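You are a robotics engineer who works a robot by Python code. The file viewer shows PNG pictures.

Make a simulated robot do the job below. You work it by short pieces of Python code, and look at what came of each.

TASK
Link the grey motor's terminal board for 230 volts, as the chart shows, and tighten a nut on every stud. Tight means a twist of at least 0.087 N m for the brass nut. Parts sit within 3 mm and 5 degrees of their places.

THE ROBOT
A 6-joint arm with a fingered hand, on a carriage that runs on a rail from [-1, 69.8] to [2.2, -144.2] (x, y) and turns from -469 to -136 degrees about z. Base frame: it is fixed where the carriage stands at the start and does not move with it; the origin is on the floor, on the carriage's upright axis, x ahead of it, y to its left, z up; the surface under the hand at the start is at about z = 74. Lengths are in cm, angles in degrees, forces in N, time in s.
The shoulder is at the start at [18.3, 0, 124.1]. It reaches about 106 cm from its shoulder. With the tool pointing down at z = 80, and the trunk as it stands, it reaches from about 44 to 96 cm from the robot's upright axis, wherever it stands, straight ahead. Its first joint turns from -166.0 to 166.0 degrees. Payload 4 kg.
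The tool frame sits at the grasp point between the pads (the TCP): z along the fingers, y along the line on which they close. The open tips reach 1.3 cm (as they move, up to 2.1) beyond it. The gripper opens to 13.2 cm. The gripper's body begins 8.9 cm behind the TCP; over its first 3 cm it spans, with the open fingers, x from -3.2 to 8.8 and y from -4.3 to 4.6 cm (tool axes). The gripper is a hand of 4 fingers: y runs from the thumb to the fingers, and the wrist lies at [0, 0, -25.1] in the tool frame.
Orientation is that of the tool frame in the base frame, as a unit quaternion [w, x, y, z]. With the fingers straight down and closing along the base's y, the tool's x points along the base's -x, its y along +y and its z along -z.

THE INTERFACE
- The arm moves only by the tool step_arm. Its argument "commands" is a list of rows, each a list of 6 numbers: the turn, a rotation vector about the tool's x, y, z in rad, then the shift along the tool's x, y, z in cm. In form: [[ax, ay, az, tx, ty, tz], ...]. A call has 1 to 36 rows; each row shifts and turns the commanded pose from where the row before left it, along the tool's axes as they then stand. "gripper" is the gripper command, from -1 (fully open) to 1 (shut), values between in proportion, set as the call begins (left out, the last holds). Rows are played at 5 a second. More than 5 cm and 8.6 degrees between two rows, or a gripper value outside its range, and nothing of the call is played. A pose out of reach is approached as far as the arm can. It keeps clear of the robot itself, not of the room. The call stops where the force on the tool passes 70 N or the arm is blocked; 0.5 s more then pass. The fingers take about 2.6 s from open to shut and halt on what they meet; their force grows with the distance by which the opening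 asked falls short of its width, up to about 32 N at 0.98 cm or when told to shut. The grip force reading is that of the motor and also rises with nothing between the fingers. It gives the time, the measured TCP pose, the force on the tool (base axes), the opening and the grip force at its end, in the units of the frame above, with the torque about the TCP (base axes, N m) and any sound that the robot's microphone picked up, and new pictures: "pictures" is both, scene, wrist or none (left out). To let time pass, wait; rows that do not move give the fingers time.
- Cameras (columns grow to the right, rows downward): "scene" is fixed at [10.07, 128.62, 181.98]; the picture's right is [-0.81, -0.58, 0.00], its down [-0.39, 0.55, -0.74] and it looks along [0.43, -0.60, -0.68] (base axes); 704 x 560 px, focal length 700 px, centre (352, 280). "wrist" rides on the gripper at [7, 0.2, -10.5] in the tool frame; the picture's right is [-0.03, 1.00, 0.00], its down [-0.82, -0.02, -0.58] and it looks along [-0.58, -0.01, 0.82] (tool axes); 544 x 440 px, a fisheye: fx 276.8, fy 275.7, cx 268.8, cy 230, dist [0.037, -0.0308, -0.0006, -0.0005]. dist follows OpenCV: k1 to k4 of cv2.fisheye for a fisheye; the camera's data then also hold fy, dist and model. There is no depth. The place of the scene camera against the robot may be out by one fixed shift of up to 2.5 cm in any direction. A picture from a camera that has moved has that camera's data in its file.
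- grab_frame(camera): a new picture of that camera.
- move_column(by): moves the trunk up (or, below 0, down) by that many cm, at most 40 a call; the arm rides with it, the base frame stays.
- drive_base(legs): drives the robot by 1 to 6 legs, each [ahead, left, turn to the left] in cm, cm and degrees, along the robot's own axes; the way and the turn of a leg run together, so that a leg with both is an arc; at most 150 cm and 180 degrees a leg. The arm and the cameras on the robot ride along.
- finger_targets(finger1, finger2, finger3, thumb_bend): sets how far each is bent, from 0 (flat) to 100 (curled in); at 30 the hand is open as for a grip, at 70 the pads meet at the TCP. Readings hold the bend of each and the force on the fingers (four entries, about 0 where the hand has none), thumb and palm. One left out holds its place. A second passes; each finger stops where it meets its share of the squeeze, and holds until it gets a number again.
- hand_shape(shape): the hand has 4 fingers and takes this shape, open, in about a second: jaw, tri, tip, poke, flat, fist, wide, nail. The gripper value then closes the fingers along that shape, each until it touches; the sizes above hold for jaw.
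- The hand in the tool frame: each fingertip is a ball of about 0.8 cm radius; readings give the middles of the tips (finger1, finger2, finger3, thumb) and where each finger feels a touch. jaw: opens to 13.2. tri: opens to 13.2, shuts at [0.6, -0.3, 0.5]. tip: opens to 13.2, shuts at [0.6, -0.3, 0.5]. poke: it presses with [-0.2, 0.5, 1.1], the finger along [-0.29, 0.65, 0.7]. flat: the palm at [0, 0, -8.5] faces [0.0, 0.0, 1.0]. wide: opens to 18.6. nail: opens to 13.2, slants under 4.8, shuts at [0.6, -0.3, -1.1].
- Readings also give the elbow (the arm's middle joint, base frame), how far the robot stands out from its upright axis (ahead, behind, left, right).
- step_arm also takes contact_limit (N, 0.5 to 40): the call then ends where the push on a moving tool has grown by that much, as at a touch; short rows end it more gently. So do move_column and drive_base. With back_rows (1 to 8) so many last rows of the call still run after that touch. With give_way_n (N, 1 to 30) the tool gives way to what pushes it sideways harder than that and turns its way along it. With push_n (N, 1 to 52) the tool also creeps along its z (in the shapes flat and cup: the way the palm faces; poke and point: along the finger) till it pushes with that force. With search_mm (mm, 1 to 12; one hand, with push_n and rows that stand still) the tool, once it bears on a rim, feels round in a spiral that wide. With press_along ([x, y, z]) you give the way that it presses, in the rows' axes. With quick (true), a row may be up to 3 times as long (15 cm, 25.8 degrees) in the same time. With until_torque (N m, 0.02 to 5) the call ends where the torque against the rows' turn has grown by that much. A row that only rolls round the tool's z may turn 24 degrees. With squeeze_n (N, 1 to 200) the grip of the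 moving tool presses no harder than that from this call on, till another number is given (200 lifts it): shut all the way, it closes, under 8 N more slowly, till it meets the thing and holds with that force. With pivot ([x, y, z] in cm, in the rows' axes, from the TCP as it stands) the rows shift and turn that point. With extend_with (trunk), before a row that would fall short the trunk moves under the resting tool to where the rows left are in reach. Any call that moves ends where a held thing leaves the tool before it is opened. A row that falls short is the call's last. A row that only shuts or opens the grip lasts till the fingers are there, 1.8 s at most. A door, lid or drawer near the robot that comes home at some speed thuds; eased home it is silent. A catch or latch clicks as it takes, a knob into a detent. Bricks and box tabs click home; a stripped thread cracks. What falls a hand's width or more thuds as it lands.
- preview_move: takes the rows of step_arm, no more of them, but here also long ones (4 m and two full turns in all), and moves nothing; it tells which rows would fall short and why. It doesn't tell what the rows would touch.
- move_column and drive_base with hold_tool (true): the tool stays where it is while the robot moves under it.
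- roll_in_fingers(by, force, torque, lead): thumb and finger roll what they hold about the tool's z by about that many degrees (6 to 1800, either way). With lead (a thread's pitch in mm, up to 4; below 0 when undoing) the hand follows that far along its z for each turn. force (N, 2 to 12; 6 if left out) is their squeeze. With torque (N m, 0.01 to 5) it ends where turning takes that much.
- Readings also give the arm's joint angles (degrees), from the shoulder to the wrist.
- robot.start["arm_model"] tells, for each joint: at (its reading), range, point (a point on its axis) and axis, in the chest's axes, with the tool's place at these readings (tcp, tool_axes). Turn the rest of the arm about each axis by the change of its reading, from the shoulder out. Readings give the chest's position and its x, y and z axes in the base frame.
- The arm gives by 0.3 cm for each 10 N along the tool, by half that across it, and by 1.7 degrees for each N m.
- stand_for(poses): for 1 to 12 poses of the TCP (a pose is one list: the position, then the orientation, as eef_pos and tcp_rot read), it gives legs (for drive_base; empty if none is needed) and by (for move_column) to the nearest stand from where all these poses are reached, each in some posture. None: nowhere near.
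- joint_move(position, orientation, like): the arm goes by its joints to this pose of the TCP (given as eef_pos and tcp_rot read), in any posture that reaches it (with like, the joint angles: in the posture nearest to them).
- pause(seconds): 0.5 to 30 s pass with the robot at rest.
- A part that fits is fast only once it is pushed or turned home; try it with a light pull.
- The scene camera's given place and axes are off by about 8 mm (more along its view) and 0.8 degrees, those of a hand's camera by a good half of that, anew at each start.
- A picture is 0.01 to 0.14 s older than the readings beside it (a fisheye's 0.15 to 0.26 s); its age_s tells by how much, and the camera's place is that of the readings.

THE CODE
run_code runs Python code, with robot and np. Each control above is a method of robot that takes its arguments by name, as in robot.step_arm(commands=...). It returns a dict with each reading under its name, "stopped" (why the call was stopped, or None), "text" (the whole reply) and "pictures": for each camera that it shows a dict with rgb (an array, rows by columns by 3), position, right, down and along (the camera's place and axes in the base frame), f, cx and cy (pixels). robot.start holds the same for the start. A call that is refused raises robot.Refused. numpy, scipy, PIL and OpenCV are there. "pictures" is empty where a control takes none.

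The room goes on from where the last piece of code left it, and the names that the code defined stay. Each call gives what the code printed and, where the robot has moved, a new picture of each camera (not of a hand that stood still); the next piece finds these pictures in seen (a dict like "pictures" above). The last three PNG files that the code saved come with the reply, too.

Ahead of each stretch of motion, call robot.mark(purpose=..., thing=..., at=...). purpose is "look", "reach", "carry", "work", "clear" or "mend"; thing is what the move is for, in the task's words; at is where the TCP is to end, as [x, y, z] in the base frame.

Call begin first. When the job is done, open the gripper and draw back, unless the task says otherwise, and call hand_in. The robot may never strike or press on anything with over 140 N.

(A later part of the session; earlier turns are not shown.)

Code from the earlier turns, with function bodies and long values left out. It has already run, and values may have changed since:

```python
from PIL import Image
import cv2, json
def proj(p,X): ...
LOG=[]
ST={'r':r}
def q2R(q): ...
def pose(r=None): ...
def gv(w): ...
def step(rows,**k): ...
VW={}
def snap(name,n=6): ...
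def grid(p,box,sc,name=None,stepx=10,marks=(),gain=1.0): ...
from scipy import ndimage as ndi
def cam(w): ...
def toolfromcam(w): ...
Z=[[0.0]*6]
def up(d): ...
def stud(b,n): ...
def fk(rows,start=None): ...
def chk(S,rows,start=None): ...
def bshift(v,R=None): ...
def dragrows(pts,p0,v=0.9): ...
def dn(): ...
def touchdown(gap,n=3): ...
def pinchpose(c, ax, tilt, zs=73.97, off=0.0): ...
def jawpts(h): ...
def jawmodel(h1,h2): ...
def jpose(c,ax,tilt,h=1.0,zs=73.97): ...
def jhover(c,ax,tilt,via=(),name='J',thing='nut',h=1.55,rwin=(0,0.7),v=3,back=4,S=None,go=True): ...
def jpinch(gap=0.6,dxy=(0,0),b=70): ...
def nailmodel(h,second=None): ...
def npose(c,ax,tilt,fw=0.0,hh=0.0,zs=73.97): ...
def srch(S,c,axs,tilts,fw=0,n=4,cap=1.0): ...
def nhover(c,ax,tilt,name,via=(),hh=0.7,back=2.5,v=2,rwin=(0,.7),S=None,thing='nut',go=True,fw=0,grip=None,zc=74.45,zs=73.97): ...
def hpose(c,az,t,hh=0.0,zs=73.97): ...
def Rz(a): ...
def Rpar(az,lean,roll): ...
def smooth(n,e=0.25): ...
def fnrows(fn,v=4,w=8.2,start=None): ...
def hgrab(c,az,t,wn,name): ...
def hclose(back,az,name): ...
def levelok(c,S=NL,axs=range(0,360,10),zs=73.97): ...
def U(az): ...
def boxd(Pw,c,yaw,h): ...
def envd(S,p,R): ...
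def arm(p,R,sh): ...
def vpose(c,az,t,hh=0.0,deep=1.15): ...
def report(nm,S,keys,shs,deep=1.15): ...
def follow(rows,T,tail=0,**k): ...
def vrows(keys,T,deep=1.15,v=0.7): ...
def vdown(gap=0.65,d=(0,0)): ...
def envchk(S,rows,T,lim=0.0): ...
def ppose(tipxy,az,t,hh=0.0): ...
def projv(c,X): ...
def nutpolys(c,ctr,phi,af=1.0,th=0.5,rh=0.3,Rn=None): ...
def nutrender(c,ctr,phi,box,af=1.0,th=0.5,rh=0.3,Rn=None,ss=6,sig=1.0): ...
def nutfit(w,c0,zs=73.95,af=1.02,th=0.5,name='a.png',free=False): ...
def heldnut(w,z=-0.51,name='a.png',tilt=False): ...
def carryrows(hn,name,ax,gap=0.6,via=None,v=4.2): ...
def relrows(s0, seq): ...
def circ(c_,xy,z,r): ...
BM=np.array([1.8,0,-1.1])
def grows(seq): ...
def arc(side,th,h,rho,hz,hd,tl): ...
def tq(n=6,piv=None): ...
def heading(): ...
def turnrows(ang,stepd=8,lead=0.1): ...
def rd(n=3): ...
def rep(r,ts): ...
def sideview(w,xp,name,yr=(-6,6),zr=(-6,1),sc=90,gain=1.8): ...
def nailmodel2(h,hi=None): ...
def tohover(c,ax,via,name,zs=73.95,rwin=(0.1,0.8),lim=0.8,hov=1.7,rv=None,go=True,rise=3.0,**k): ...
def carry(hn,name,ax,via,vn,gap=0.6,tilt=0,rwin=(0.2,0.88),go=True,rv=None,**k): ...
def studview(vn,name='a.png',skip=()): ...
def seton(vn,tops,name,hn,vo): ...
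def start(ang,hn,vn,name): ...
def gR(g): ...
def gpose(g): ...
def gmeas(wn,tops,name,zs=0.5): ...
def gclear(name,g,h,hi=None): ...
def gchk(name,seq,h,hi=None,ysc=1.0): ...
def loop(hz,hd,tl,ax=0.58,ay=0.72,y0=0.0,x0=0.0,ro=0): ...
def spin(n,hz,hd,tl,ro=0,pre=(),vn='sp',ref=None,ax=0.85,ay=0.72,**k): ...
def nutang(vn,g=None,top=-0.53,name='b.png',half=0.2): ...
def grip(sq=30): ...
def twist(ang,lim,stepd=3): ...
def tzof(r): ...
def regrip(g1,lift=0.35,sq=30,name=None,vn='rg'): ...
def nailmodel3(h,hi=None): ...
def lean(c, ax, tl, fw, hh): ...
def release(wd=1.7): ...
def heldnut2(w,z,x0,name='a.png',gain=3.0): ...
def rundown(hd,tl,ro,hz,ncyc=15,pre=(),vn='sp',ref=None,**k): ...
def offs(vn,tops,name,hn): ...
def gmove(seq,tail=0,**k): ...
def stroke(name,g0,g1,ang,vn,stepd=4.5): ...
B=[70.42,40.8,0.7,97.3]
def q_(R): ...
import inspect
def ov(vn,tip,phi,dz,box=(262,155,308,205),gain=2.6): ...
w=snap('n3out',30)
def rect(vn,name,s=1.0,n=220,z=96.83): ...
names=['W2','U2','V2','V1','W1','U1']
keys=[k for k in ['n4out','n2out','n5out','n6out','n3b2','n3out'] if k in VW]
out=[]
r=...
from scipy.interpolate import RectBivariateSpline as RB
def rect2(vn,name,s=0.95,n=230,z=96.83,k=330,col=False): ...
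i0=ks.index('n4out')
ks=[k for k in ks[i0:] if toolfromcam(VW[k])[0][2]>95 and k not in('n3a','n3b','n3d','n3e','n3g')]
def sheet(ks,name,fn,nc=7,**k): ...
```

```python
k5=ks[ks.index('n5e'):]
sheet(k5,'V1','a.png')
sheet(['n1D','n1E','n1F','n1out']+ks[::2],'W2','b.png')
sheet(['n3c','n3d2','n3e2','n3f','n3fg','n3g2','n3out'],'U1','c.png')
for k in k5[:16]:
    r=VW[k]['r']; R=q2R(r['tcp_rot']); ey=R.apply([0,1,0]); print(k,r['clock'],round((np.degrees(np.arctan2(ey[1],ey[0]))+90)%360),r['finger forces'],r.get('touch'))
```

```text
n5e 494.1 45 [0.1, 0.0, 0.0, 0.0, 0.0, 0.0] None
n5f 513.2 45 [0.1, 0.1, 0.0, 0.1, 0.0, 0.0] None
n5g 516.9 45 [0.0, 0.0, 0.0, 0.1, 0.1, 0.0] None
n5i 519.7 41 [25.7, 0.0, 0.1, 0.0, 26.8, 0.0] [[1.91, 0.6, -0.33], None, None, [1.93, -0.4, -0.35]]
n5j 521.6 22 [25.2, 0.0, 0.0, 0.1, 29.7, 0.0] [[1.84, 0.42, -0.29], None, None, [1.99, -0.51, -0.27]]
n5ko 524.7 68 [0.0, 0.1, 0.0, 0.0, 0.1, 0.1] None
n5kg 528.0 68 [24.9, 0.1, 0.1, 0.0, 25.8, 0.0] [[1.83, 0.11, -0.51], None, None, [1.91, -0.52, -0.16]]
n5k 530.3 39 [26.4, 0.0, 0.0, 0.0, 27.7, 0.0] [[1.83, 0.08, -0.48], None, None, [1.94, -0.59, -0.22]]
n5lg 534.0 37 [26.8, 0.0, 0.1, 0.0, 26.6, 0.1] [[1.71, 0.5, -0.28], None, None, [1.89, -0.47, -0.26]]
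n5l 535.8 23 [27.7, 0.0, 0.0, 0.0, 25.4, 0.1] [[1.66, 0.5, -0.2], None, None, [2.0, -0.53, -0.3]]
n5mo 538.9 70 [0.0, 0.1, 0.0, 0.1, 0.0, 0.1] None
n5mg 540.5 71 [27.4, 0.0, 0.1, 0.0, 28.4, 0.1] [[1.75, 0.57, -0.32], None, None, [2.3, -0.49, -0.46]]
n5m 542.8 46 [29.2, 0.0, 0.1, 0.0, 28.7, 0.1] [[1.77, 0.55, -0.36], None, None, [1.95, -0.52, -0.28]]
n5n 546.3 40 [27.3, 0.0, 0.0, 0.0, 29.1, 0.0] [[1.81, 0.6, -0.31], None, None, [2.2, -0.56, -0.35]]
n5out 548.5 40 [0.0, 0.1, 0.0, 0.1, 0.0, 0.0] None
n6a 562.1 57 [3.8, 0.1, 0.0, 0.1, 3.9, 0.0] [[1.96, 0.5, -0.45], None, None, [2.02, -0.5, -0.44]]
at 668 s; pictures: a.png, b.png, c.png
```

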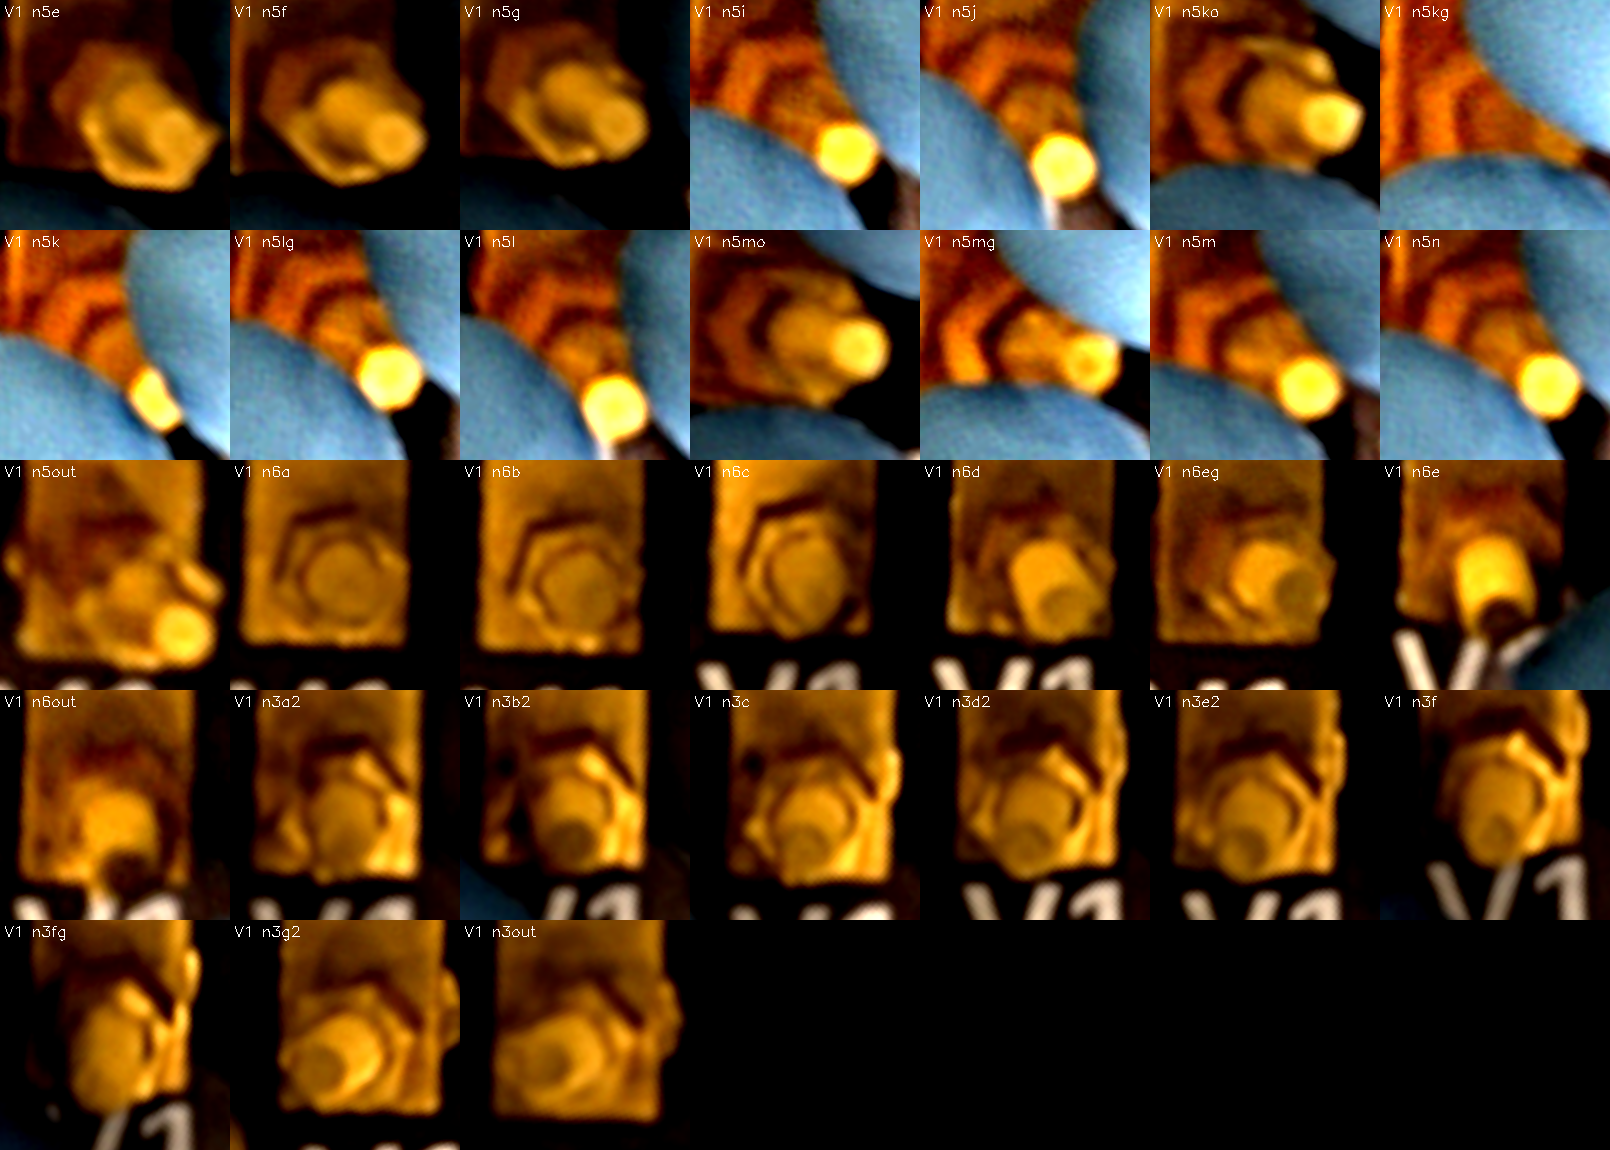

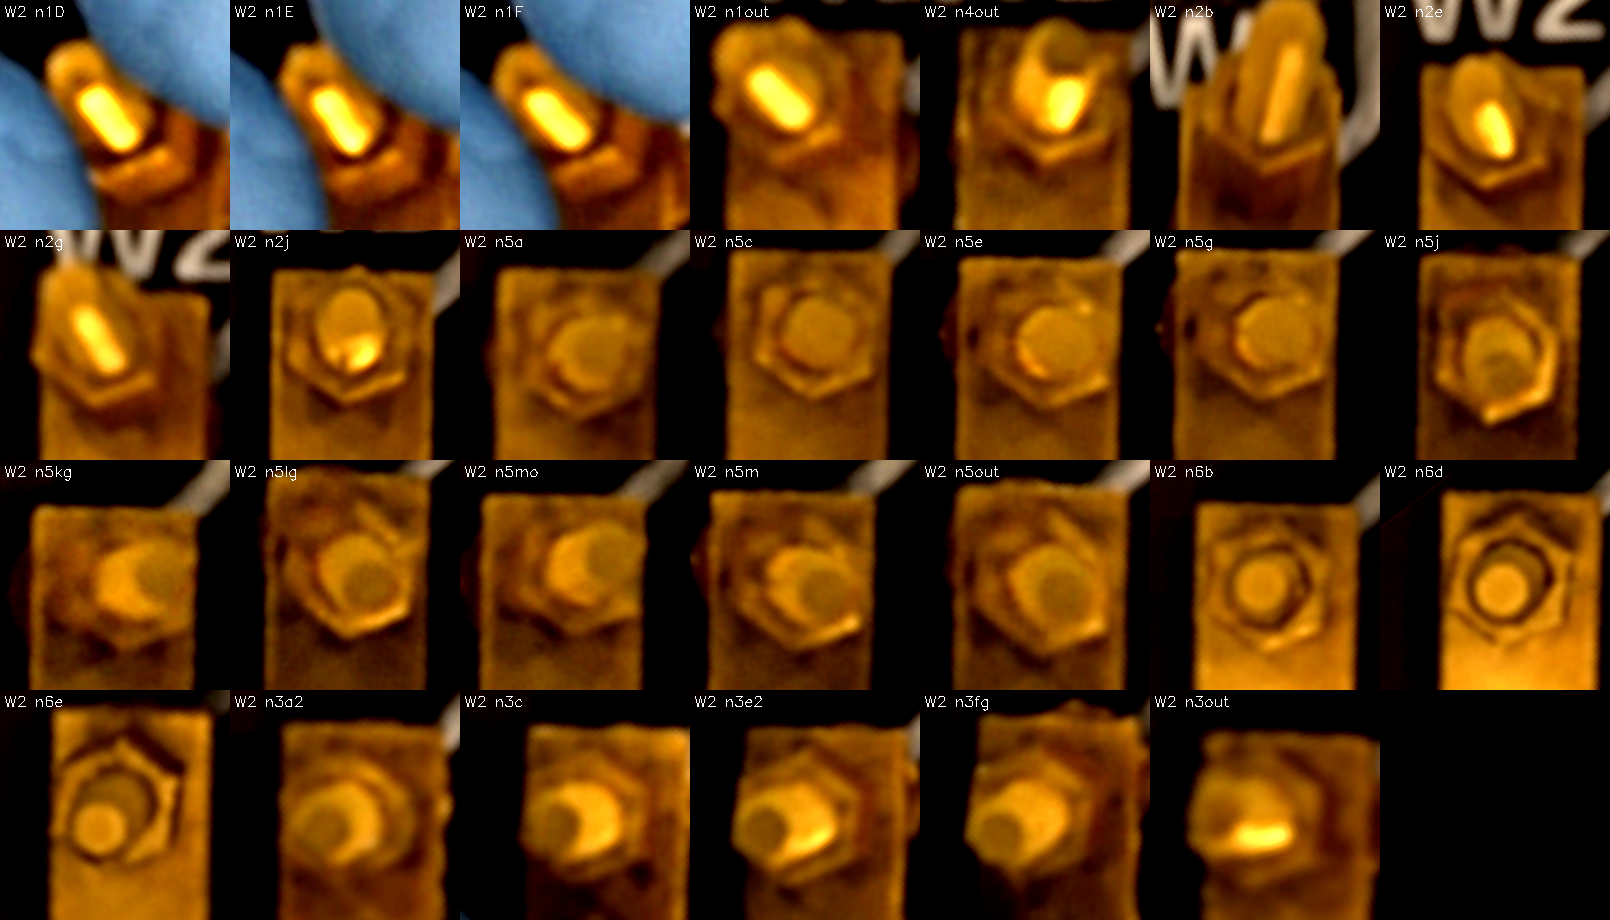

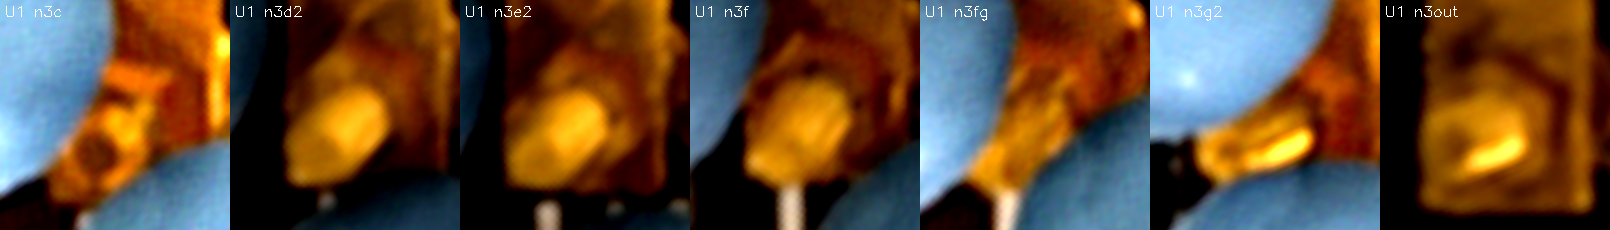

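```python
for r in LOG:
    if 516<r['clock']<549:
        R=q2R(r['tcp_rot']); ey=R.apply([0,1,0]); ex=R.apply([1,0,0]); hd=(np.degrees(np.arctan2(ey[1],ey[0]))+90)%360
        print(r['clock'],'hd %.1f ro %.1f'%(hd,np.degrees(np.arcsin(-ey[2]))),r['eef_pos'],r['wrist_force'],r.get('mean force'),r['wrist_torque'],r['finger forces'][0],r['finger forces'][4],r.get('touch'),r['stopped'])
print({k for r in LOG for k in r if 'sound' in k or 'heard' in k})
print([(r['clock'],l) for r in LOG for l in r['text'].split('\n') if any(s in l.lower() for s in ('sound','crack','heard','click','thud'))])
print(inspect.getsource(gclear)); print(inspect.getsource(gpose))
for hd in (-15,-22,-30,-45,-60,-68):
    for ro in (-8,-4,0,4,8): print(hd,ro,gclear('V1',(-0.02,0,0.08,hd,7,ro),1.05),gclear('V1',(-0.02,0,0.08,hd,7,ro),1.28)['pinch+'],gclear('V1',(-0.02,0,0.08,hd,7,ro),1.28)['pinch-'])
```

```text
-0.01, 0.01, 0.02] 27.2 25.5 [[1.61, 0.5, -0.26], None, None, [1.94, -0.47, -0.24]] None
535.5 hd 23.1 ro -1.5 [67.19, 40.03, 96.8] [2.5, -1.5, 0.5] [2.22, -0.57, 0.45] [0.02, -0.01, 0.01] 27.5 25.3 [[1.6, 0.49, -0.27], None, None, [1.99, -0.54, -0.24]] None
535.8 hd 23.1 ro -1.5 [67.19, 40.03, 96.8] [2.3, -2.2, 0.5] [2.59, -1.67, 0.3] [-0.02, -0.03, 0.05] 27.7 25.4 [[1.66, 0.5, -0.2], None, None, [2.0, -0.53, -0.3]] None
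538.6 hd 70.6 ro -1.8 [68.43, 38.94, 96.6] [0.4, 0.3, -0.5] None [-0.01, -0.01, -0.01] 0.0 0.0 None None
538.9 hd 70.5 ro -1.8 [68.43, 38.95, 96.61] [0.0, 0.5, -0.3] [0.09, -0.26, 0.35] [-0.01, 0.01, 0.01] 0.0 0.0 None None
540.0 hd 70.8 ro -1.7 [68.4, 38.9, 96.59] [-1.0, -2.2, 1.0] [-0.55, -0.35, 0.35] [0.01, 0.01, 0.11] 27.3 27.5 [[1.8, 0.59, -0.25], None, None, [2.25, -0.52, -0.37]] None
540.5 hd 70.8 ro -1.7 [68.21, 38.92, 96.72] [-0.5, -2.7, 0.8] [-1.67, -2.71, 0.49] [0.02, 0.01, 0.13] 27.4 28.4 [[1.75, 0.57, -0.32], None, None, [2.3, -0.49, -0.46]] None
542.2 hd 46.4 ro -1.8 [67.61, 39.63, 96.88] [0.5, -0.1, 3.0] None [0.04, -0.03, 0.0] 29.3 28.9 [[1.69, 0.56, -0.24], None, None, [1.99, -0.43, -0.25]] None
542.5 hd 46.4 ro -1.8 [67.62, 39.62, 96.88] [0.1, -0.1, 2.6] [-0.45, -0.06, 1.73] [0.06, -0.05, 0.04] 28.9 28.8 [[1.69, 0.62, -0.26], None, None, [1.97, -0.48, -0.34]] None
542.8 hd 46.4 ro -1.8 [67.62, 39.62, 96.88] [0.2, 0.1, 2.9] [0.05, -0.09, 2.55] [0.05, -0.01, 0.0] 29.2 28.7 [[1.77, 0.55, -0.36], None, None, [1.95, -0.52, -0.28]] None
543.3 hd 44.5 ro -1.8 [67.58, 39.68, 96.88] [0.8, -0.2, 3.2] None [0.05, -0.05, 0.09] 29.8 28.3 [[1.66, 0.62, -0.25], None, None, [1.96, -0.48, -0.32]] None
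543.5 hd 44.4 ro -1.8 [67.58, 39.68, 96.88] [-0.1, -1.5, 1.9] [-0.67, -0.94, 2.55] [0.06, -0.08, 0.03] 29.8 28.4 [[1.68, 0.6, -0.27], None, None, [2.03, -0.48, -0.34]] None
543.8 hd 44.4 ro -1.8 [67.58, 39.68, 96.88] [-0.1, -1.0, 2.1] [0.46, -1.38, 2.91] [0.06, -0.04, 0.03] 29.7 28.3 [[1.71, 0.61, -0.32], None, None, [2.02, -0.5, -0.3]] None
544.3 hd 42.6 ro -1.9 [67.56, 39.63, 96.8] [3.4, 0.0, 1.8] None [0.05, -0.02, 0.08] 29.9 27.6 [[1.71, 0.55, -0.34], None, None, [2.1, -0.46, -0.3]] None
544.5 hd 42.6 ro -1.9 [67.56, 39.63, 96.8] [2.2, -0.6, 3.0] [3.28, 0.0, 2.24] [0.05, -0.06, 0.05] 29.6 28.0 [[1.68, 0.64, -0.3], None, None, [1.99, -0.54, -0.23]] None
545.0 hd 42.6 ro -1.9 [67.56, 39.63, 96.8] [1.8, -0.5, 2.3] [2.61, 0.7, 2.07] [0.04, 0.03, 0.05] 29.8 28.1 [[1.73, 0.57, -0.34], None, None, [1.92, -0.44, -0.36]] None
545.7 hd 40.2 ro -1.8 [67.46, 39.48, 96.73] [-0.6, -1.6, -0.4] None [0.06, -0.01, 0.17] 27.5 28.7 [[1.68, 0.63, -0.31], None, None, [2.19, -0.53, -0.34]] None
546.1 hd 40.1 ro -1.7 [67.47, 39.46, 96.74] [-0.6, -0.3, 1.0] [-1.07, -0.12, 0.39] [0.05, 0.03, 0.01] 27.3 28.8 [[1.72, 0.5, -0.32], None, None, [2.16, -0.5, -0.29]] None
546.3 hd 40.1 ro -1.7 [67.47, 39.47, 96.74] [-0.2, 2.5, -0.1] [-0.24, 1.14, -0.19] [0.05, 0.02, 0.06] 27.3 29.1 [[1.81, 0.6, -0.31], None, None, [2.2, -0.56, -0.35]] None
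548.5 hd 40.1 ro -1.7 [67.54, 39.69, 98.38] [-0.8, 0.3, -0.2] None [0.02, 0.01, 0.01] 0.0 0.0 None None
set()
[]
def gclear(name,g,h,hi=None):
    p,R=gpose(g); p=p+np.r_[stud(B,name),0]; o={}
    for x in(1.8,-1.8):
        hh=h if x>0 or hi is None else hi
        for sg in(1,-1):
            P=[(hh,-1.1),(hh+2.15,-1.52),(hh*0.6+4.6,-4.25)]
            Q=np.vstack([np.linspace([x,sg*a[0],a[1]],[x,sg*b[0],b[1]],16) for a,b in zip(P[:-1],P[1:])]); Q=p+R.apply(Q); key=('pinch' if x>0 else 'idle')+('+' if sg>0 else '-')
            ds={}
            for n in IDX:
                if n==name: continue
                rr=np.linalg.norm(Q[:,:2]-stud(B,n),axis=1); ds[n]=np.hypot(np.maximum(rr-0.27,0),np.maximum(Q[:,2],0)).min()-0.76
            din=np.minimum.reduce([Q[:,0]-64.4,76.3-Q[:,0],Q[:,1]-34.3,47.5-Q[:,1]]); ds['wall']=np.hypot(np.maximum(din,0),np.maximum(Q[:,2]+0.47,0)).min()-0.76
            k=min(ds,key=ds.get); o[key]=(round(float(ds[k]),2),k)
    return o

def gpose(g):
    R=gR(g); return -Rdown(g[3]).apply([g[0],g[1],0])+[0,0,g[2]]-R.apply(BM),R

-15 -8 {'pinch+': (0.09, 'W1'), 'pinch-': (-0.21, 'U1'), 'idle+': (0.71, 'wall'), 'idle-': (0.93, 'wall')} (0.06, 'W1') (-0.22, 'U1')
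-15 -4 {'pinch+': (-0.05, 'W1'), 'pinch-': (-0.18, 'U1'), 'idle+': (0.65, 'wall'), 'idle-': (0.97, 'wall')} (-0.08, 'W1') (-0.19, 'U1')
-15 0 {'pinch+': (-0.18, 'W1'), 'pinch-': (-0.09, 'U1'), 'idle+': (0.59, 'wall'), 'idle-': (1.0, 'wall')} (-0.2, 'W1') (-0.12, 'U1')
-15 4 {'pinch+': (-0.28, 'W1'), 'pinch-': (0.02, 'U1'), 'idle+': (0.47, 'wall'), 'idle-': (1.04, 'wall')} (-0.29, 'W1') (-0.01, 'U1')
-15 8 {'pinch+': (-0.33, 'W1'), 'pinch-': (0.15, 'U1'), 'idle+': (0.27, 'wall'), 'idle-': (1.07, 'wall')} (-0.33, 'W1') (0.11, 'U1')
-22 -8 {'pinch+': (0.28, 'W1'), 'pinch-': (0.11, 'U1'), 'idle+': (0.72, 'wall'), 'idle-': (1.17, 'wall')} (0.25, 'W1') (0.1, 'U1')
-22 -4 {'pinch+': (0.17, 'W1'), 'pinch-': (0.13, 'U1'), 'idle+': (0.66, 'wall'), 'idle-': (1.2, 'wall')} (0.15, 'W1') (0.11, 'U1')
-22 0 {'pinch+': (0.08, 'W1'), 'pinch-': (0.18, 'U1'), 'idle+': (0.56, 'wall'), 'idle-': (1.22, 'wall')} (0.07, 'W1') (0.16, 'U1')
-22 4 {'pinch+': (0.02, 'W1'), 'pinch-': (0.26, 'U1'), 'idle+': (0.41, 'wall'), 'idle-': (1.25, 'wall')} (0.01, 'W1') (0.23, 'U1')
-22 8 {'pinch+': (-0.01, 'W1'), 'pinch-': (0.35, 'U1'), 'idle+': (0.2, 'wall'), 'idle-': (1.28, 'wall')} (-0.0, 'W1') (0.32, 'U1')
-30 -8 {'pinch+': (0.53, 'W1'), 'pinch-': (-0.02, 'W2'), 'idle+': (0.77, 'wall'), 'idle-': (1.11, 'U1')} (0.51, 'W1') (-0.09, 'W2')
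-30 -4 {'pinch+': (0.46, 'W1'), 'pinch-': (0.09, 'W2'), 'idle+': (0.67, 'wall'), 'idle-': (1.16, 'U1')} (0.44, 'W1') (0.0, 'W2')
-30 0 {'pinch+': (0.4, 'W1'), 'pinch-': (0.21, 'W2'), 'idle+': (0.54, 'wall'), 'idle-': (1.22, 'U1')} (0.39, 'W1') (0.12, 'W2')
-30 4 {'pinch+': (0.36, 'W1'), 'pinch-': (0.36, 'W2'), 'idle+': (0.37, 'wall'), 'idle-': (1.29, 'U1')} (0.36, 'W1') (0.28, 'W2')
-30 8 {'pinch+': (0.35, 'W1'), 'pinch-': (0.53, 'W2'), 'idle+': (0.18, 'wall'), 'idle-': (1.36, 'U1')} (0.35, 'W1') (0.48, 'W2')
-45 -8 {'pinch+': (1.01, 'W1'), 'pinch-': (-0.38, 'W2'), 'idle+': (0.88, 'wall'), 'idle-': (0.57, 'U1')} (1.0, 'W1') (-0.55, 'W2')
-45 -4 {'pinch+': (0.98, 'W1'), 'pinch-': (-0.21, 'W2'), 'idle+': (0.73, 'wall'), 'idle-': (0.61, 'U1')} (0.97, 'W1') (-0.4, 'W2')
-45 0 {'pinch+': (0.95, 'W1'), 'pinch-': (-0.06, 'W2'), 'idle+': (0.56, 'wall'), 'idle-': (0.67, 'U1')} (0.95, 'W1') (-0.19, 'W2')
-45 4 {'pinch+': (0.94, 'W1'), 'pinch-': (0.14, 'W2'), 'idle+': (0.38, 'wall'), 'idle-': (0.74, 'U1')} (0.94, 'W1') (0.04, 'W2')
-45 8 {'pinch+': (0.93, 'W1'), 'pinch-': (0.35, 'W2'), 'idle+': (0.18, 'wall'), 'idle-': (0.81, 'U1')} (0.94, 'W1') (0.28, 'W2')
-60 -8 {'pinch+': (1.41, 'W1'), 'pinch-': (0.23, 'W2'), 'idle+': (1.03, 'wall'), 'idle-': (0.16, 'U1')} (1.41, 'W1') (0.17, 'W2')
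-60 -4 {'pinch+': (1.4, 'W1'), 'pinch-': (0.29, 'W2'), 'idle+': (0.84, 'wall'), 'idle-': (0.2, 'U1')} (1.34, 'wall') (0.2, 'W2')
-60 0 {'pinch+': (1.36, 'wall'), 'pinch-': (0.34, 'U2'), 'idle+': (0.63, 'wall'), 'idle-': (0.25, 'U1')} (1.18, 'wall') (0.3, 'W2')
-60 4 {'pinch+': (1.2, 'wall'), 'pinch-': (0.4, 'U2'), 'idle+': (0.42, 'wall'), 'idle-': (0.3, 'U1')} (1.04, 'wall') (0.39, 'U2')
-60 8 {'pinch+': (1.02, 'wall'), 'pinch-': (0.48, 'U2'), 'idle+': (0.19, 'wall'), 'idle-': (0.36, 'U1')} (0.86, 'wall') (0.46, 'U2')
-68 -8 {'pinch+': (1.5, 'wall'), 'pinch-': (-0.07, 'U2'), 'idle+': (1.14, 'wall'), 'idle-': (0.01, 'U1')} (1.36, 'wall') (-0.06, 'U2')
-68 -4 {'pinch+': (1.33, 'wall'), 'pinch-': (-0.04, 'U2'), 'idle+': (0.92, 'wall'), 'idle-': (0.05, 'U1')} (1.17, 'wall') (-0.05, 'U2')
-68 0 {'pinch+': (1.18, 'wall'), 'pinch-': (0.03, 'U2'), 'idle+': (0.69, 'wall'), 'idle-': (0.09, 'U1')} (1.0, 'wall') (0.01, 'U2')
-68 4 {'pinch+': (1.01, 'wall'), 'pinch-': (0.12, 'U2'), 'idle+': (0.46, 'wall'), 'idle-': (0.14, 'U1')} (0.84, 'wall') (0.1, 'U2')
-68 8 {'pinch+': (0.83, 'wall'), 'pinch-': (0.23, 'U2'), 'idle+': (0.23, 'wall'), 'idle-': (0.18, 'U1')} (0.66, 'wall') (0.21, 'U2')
at 668 s; pictures: none, as the robot has not moved
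```

```python
tops={'W1':(328.0,59.0),'V1':(302.3,118.0),'U1':(279.0,168.5),'V2':(263.3,35.0),'U2':(240.3,96.0),'W2':(222.5,150.5)}
g,x=gmeas('n3out',tops,'V1',zs=0.15)
g[3]-=360; ST['g']=g.copy(); g1=np.array([0,0,1.2,-25,7,2.5])
seq=[tuple(g+(g1-g)*np.array([a,a,b,a,a,a])) for a,b in zip((0.18,0.36,0.54,0.72,0.88,1.0),(0,0.05,0.15,0.35,0.65,1.0))]
gchk('V1',seq,1.28); print(np.round(grows(seq),2))
robot.mark(purpose='reach',thing='nut',at=(gpose(g1)[0]+np.r_[stud(B,'V1'),97.35]).tolist())
r=gmove(seq,tail=2); w=snap('v1a',16); studview('v1a')
```

```text
board [70.352 40.83   0.745 97.457] [ 1.2  2.  -1.3 -1.9 -1.  -0.5 -0.6 -1.1  0.7  0.2  0.8  1.2  0.4  1.2] 
 g [  2.578   0.943   2.902 292.298   6.771   0.167] cmd [ -0.02   0.     0.08 -37.     7.     0.  ]
{'pinch+': (0.84, 'W1'), 'pinch-': (1.02, 'U1'), 'idle+': (1.45, 'wall'), 'idle-': (2.07, 'U1')}
[[-0.01 -0.   -0.13  0.39  0.71 -0.05]
 [-0.01 -0.   -0.13  0.42  0.65  0.03]
 [-0.01 -0.   -0.13  0.45  0.59  0.11]
 [-0.01 -0.   -0.13  0.48  0.53  0.27]
 [-0.01 -0.   -0.12  0.47  0.43  0.44]
 [-0.01 -0.   -0.09  0.38  0.3   0.54]]
None 670.3 [67.18, 41.59, 97.85] F [0.36, -0.15, -0.16] [0.0, 0.0, 0.0, 0.0, 0.0, 0.1] None
{'W1': [340.4, 160.0], 'V1': [279.9, 183.3], 'U1': [226.5, 205.0], 'V2': [314.6, 100.4], 'U2': [248.2, 130.1], 'W2': [191.8, 159.0]}
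at 670 s; pictures: scene, wrist, a.png
```

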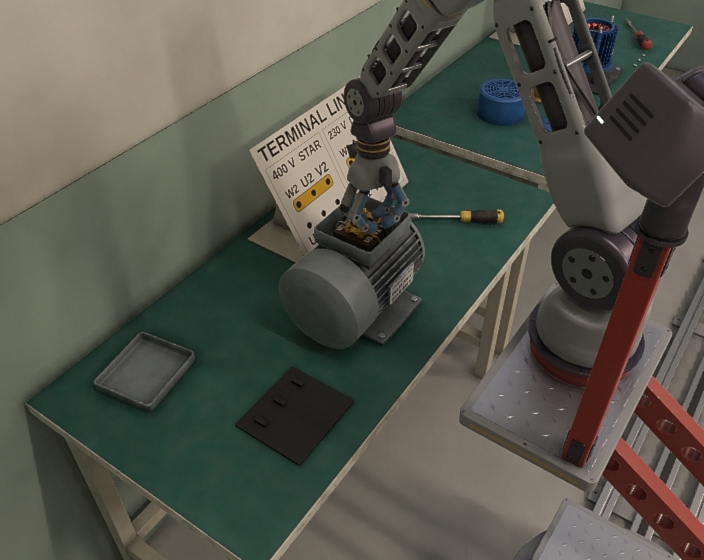

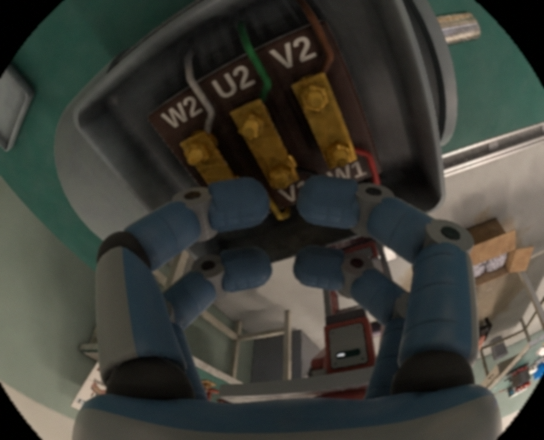

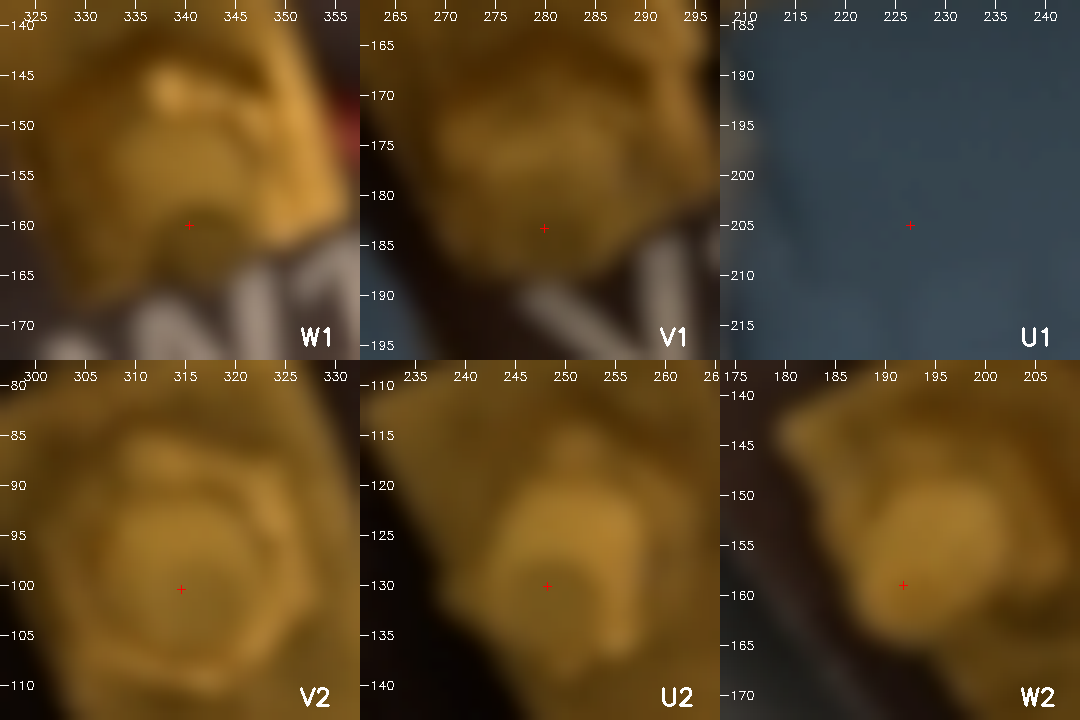

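```python
tops={'W1':(341.7,162.2),'V1':(281.3,185.3),'V2':(316.2,102.2),'U2':(248.5,131.8),'W2':(192.2,160.8)}
g,x=gmeas('v1a',tops,'V1',zs=0.15)
w=snap('v1a2',30)
Image.fromarray(np.hstack([ov('v1a2',(281.3,185.3),-16+90,0.75,box=(258,152,304,198)),grid(w,(258,152,304,198),12,None,5,gain=2.6),rect2('v1a2','V1',n=552)])).save('a.png')
```

```text
board [70.373 40.774  0.704 97.396] [ 0.1 -0.4 -1.1  0.1 -0.2 -0.3  1.3  0.3 -0.2  0.2  0.   0.8] 
 g [  0.025  -0.085   1.261 334.681   7.577   2.643] cmd [  0.    0.    1.2 -25.    7.    2.5]
at 670 s; pictures: a.png
```

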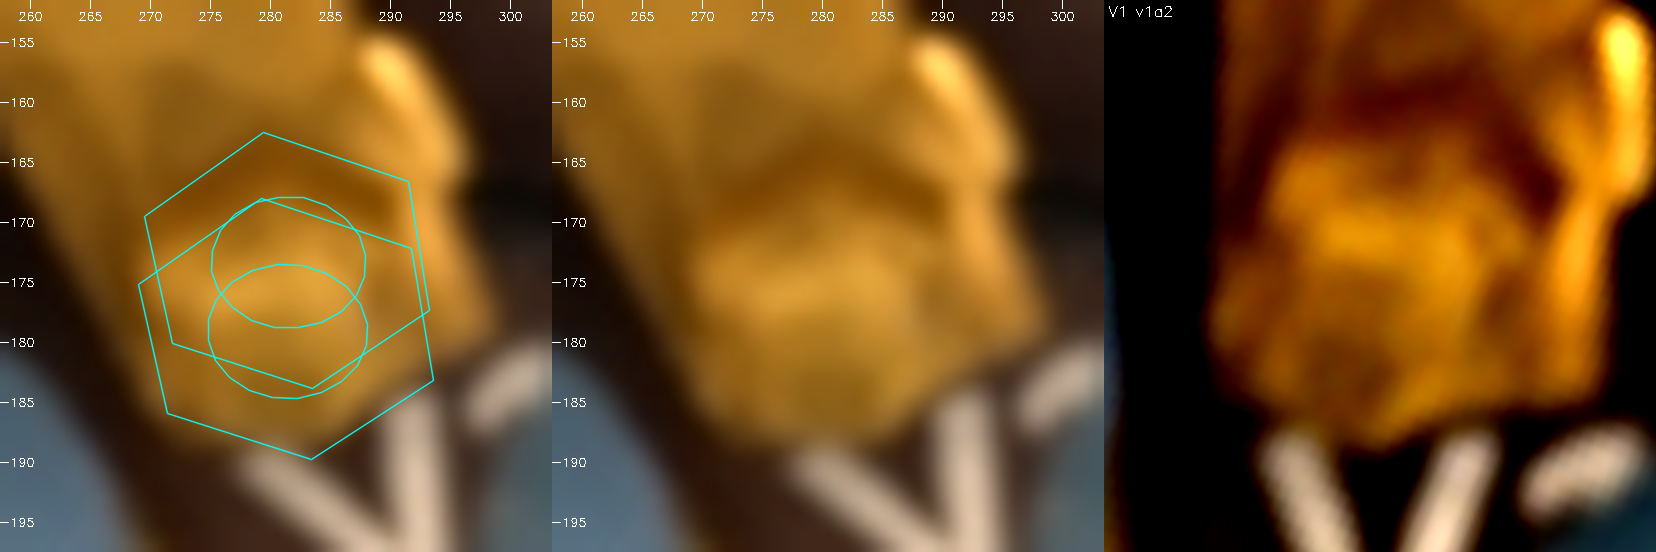

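```python
ST['g']=np.array([0.025,-0.08,1.24,-25.2,7.3,2.6]); ST['piv']=BM
seq=[(0,-0.02,0.8,-25,7,2.5),(-0.02,-0.02,0.4,-25,7,2.5),(-0.02,-0.02,0.2,-25,7,2.5),(-0.02,-0.02,0.07,-25,7,2.5)]
gchk('V1',seq,1.28)
robot.mark(purpose='reach',thing='nut',at=(gpose(seq[-1])[0]+np.r_[stud(B,'V1'),97.35]).tolist())
r=gmove(seq,tail=1,contact_limit=3); snap('v1b',8)
if not r['stopped']:
    robot.mark(purpose='work',thing='nut',at=pose()[0].tolist())
    print(grip(30)); snap('v1bg',8)
    Image.fromarray(np.hstack([grid(VW[k],(256,170,308,222),12,None,5,gain=2.6) for k in ('v1b','v1bg')])).save('a.png')
```

```text
{'pinch+': (0.16, 'W1'), 'pinch-': (0.31, 'U1'), 'idle+': (0.4, 'wall'), 'idle-': (1.42, 'wall')}
None 671.4 [67.2, 41.55, 96.71] F [-0.5, -0.4, -0.6] [0.1, 0.1, 0.0, 0.0, 0.0, 0.1] None
hd 335.5 [0.187] mean 0.187 F [-2.3  2.4 -3.7] 28.4 26.1 [1.75, 0.47, -0.31] [2.2, -0.55, -0.25] 673.4
(0.18737409395355814, 26.1)
at 673 s; pictures: scene, wrist, a.png
```

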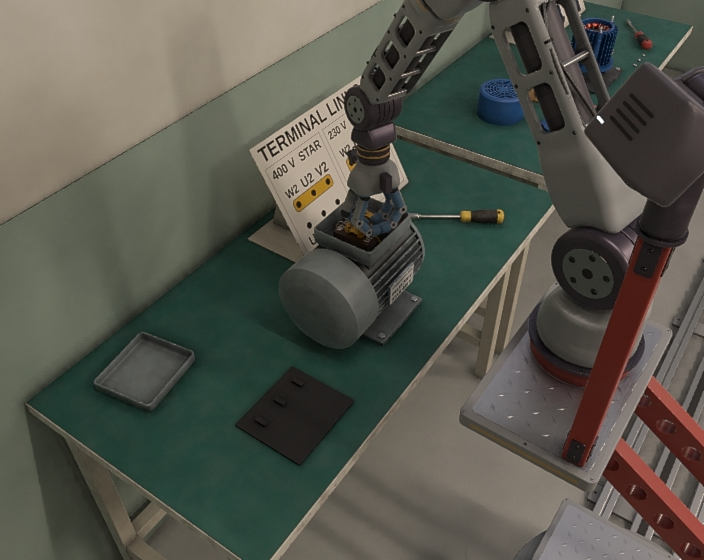

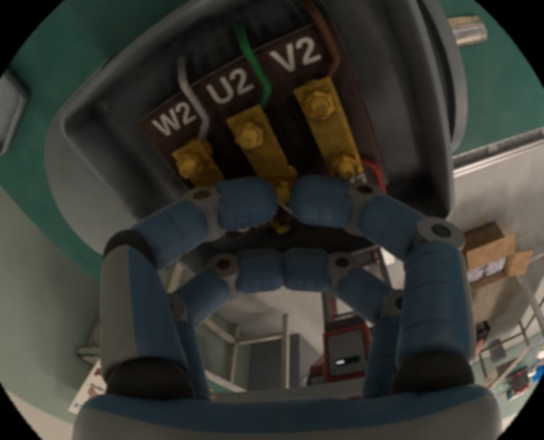

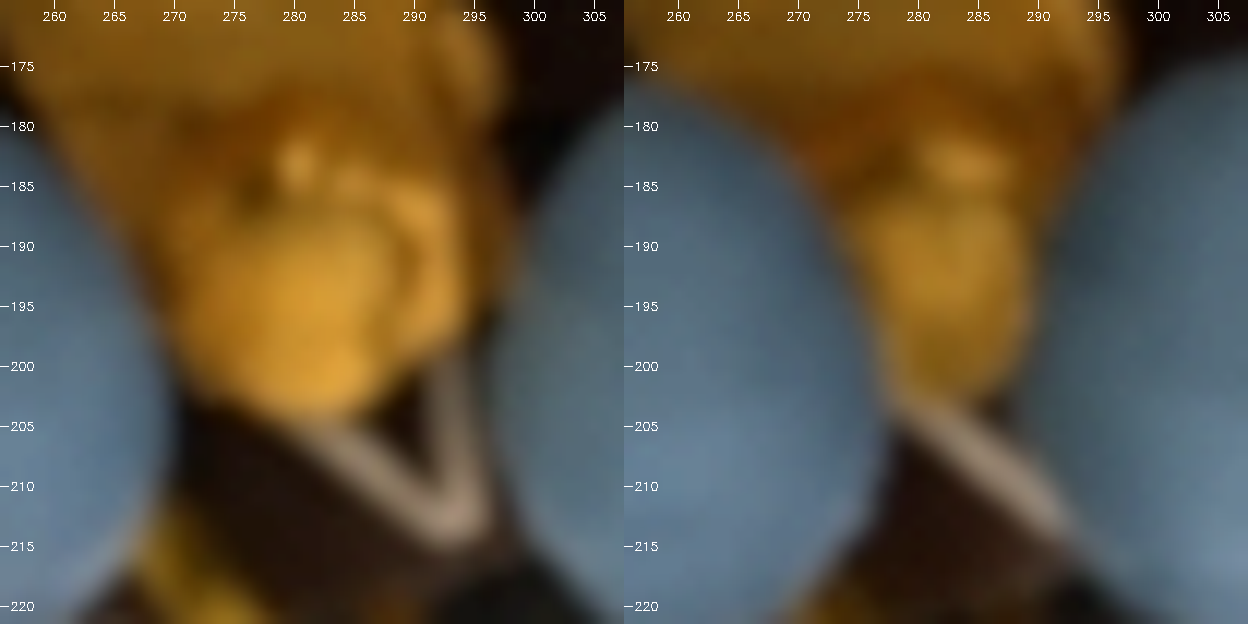

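```python
ST['piv']=np.array([1.95,0,-0.35])
RR=[step(Z) for i in range(4)]
print(np.round([tzof(r) for r in RR],3),[r['wrist_force'] for r in RR],[r['wrist_torque'] for r in RR])
print(np.mean([r['touch'][0] for r in RR],0),np.mean([r['touch'][3] for r in RR],0),np.mean([r['finger forces'] for r in RR],0))
```

```text
[0.209 0.162 0.214 0.158] [[-2.6, -0.8, 2.6], [-3.4, -1.1, 3.7], [-2.5, -1.7, 3.7], [-3.4, -1.6, 2.9]] [[-0.04, -0.08, 0.16], [0.01, -0.08, 0.12], [0.01, -0.06, 0.16], [0.02, -0.09, 0.11]]
[ 1.837  0.485 -0.32 ] [ 2.185 -0.492 -0.332] [28.325  0.075  0.     0.025 26.2    0.   ]
at 675 s; pictures: scene, wrist
```

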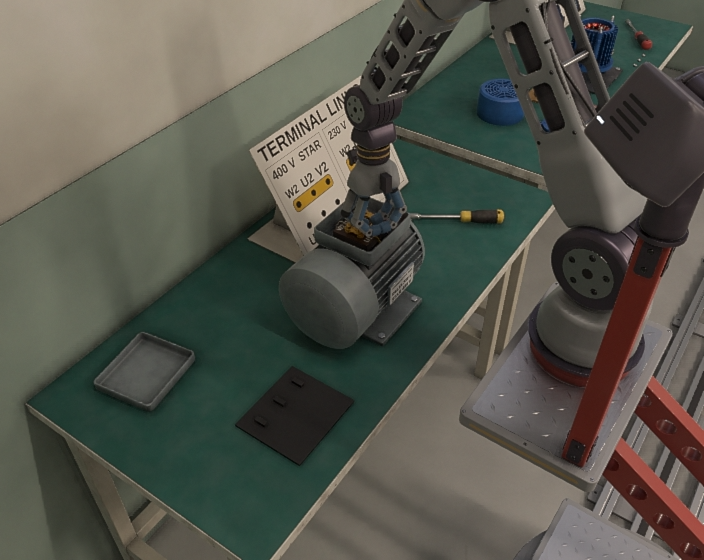

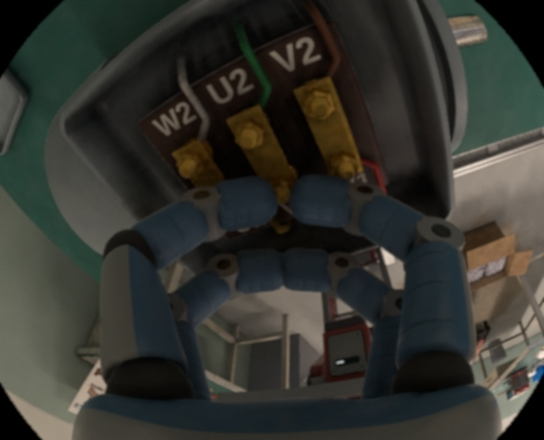

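```python
D=[]
for r in LOG:
    ff=r.get('finger forces')
    if ff and max(ff)<0.25 and r['eef_pos'][2]>95 and r['clock']>200 and np.linalg.norm(r['wrist_force'])<1.6:
        R=q2R(r['tcp_rot']); ey=R.apply([0,1,0]); hd=(np.degrees(np.arctan2(ey[1],ey[0]))+90)%360; D.append((r['clock'],hd,r['wrist_torque'][2],*r['wrist_force']))
D=np.array(D)
for a,b in[(200,350),(350,420),(420,470),(470,550),(550,605),(605,700)]:
    m=(D[:,0]>a)&(D[:,0]<=b); print(a,b,m.sum(),D[m,1].mean().round(),D[m,2].mean().round(4),D[m,2].std().round(4),D[m,3:].mean(0).round(2))
for r in LOG:
    if 333<r['clock']<343 or 406<r['clock']<411:
        R=q2R(r['tcp_rot']); ey=R.apply([0,1,0]); hd=(np.degrees(np.arctan2(ey[1],ey[0]))+90)%360
        print(r['clock'],'%.1f'%hd,r['wrist_force'],r.get('mean force'),r['wrist_torque'],r['finger forces'][:5],r.get('touch'))
for hd in (-15,-22,-26,-30,-37,-45):
    for ro in (-4,0): print(hd,ro,gclear('W2',(-0.02,0,0.07,hd,7,ro),1.28),gclear('W2',(-0.02,0,0.07,hd,11,ro),1.28))
```

```text
200 350 11 228.0 -0.0 0.0121 [-0.22  0.05  0.09]
350 420 7 141.0 0.0071 0.0103 [-0.09  0.04  0.07]
420 470 7 135.0 0.0014 0.0164 [-0.01  0.1   0.16]
470 550 10 51.0 0.001 0.017 [-0.05  0.11 -0.04]
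550 605 6 46.0 -0.0017 0.0195 [-0.02 -0.17  0.12]
605 700 9 318.0 0.01 0.02 [-0.1 -0.2 -0.2]
333.8 228.2 [3.0, 0.5, 0.0] [2.41, 1.46, 0.02] [-0.02, -0.05, 0.08] [25.3, 0.1, 0.0, 0.0, 28.9] [[1.67, 0.47, -0.31], None, None, [2.14, -0.61, -0.26]]
334.1 228.2 [3.1, 1.7, -0.2] [2.59, 1.35, 0.01] [-0.06, -0.03, 0.07] [25.4, 0.1, 0.0, 0.0, 28.9] [[1.71, 0.47, -0.3], None, None, [2.14, -0.55, -0.28]]
334.4 228.2 [2.6, 1.7, -0.9] [2.88, 1.76, -0.43] [-0.02, -0.02, 0.08] [25.5, 0.1, 0.0, 0.0, 28.8] [[1.77, 0.53, -0.26], None, None, [2.21, -0.5, -0.35]]
334.9 226.6 [0.5, -1.4, 2.3] None [-0.04, -0.02, 0.15] [26.7, 0.0, 0.1, 0.0, 30.3] [[1.79, 0.51, -0.29], None, None, [2.19, -0.49, -0.34]]
335.5 226.5 [0.3, -1.8, 2.2] [0.84, -1.27, 2.56] [-0.09, -0.03, 0.09] [26.5, 0.0, 0.0, 0.0, 30.4] [[1.68, 0.51, -0.31], None, None, [2.16, -0.53, -0.31]]
336.2 226.3 [0.7, -1.5, 2.3] [0.15, -1.06, 2.9] [-0.11, 0.02, 0.03] [26.9, 0.0, 0.1, 0.0, 29.9] [[1.66, 0.5, -0.24], None, None, [2.09, -0.5, -0.28]]
336.9 224.6 [-0.3, 1.0, 2.8] None [-0.15, 0.02, 0.06] [28.5, 0.1, 0.0, 0.1, 29.4] [[1.69, 0.54, -0.33], None, None, [2.06, -0.51, -0.27]]
337.6 224.6 [-0.7, 1.4, 2.9] [-0.16, 1.36, 2.96] [-0.11, 0.0, 0.06] [28.6, 0.0, 0.0, 0.1, 29.2] [[1.75, 0.5, -0.33], None, None, [2.08, -0.51, -0.31]]
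338.3 224.6 [-0.7, 1.0, 3.3] [-0.43, 1.05, 3.3] [-0.09, 0.05, 0.06] [28.6, 0.0, 0.1, 0.0, 29.3] [[1.67, 0.51, -0.29], None, None, [2.13, -0.5, -0.25]]
339.0 222.4 [-0.2, -2.0, 2.2] None [-0.06, -0.03, 0.17] [26.9, 0.0, 0.0, 0.1, 30.4] [[1.65, 0.52, -0.3], None, None, [2.1, -0.49, -0.32]]
339.7 222.4 [0.9, -1.1, 2.2] [0.47, -1.14, 2.44] [-0.1, 0.02, 0.15] [27.5, 0.0, 0.1, 0.0, 30.3] [[1.68, 0.54, -0.32], None, None, [2.09, -0.48, -0.29]]
340.4 222.4 [0.0, -1.1, 2.7] [0.12, -0.57, 2.74] [-0.13, 0.04, 0.11] [27.5, 0.0, 0.0, 0.0, 30.4] [[1.67, 0.55, -0.29], None, None, [2.06, -0.43, -0.34]]
342.6 222.2 [0.0, 0.5, 0.2] None [0.0, -0.04, -0.02] [0.0, 0.1, 0.0, 0.0, 0.0] None
406.8 156.9 [0.5, -0.3, 3.1] [0.07, 0.12, 1.26] [-0.01, 0.08, 0.07] [26.1, 0.0, 0.1, 0.0, 26.8] [[1.81, 0.53, -0.3], None, None, [2.1, -0.61, -0.25]]
407.3 157.0 [0.8, 0.9, 2.4] [0.51, -0.3, 2.77] [-0.02, 0.09, 0.09] [26.0, 0.0, 0.0, 0.0, 26.4] [[1.85, 0.5, -0.32], None, None, [2.27, -0.63, -0.33]]
409.1 135.0 [-0.2, -0.3, 3.4] None [0.02, 0.02, 0.17] [25.8, 0.0, 0.0, 0.1, 27.5] [[1.83, 0.39, -0.27], None, None, [2.14, -0.54, -0.2]]
409.3 135.0 [-0.9, -0.7, 3.5] [-0.78, -0.69, 3.3] [0.01, 0.09, 0.15] [25.9, 0.0, 0.1, 0.0, 27.5] [[1.82, 0.38, -0.35], None, None, [2.07, -0.62, -0.18]]
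409.6 135.0 [-1.4, -1.2, 3.6] [-0.7, -0.32, 3.62] [-0.02, 0.1, 0.14] [25.6, 0.1, 0.0, 0.1, 27.4] [[1.8, 0.37, -0.37], None, None, [2.07, -0.59, -0.22]]
-15 -4 {'pinch+': (-0.09, 'U2'), 'pinch-': (0.15, 'wall'), 'idle+': (0.17, 'U1'), 'idle-': (0.34, 'wall')} {'pinch+': (-0.1, 'U2'), 'pinch-': (0.16, 'wall'), 'idle+': (0.32, 'U1'), 'idle-': (0.58, 'wall')}
-15 0 {'pinch+': (-0.21, 'U2'), 'pinch-': (0.36, 'wall'), 'idle+': (0.13, 'U1'), 'idle-': (0.54, 'wall')} {'pinch+': (-0.22, 'U2'), 'pinch-': (0.36, 'wall'), 'idle+': (0.27, 'U1'), 'idle-': (0.79, 'wall')}
-22 -4 {'pinch+': (0.14, 'U2'), 'pinch-': (0.25, 'wall'), 'idle+': (0.17, 'U1'), 'idle-': (0.3, 'wall')} {'pinch+': (0.13, 'U2'), 'pinch-': (0.25, 'wall'), 'idle+': (0.32, 'U1'), 'idle-': (0.54, 'wall')}
-22 0 {'pinch+': (0.06, 'U2'), 'pinch-': (0.44, 'wall'), 'idle+': (0.12, 'U1'), 'idle-': (0.48, 'wall')} {'pinch+': (0.05, 'U2'), 'pinch-': (0.45, 'wall'), 'idle+': (0.26, 'U1'), 'idle-': (0.72, 'wall')}
-26 -4 {'pinch+': (0.29, 'U2'), 'pinch-': (0.32, 'wall'), 'idle+': (0.22, 'U1'), 'idle-': (0.28, 'wall')} {'pinch+': (0.28, 'U2'), 'pinch-': (0.33, 'wall'), 'idle+': (0.36, 'U1'), 'idle-': (0.52, 'wall')}
-26 0 {'pinch+': (0.23, 'U2'), 'pinch-': (0.51, 'wall'), 'idle+': (0.17, 'U1'), 'idle-': (0.45, 'wall')} {'pinch+': (0.21, 'U2'), 'pinch-': (0.51, 'wall'), 'idle+': (0.3, 'U1'), 'idle-': (0.69, 'wall')}
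-30 -4 {'pinch+': (0.37, 'V1'), 'pinch-': (0.41, 'wall'), 'idle+': (0.31, 'U1'), 'idle-': (0.26, 'wall')} {'pinch+': (0.39, 'V1'), 'pinch-': (0.42, 'wall'), 'idle+': (0.44, 'U1'), 'idle-': (0.5, 'wall')}
-30 0 {'pinch+': (0.22, 'V1'), 'pinch-': (0.59, 'wall'), 'idle+': (0.26, 'U1'), 'idle-': (0.42, 'wall')} {'pinch+': (0.25, 'V1'), 'pinch-': (0.59, 'wall'), 'idle+': (0.38, 'U1'), 'idle-': (0.66, 'wall')}
-37 -4 {'pinch+': (0.13, 'V1'), 'pinch-': (0.61, 'wall'), 'idle+': (0.51, 'U1'), 'idle-': (0.23, 'wall')} {'pinch+': (0.14, 'V1'), 'pinch-': (0.62, 'wall'), 'idle+': (0.62, 'U1'), 'idle-': (0.47, 'wall')}
-37 0 {'pinch+': (-0.07, 'V1'), 'pinch-': (0.76, 'wall'), 'idle+': (0.45, 'U1'), 'idle-': (0.36, 'wall')} {'pinch+': (-0.06, 'V1'), 'pinch-': (0.78, 'wall'), 'idle+': (0.55, 'U1'), 'idle-': (0.61, 'wall')}
-45 -4 {'pinch+': (0.02, 'V1'), 'pinch-': (0.9, 'wall'), 'idle+': (0.76, 'U1'), 'idle-': (0.19, 'wall')} {'pinch+': (0.02, 'V1'), 'pinch-': (0.91, 'wall'), 'idle+': (0.86, 'U1'), 'idle-': (0.44, 'wall')}
-45 0 {'pinch+': (-0.21, 'V1'), 'pinch-': (1.03, 'wall'), 'idle+': (0.7, 'U1'), 'idle-': (0.31, 'wall')} {'pinch+': (-0.21, 'V1'), 'pinch-': (1.04, 'wall'), 'idle+': (0.78, 'U1'), 'idle-': (0.56, 'wall')}
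at 675 s; pictures: none, as the robot has not moved
```

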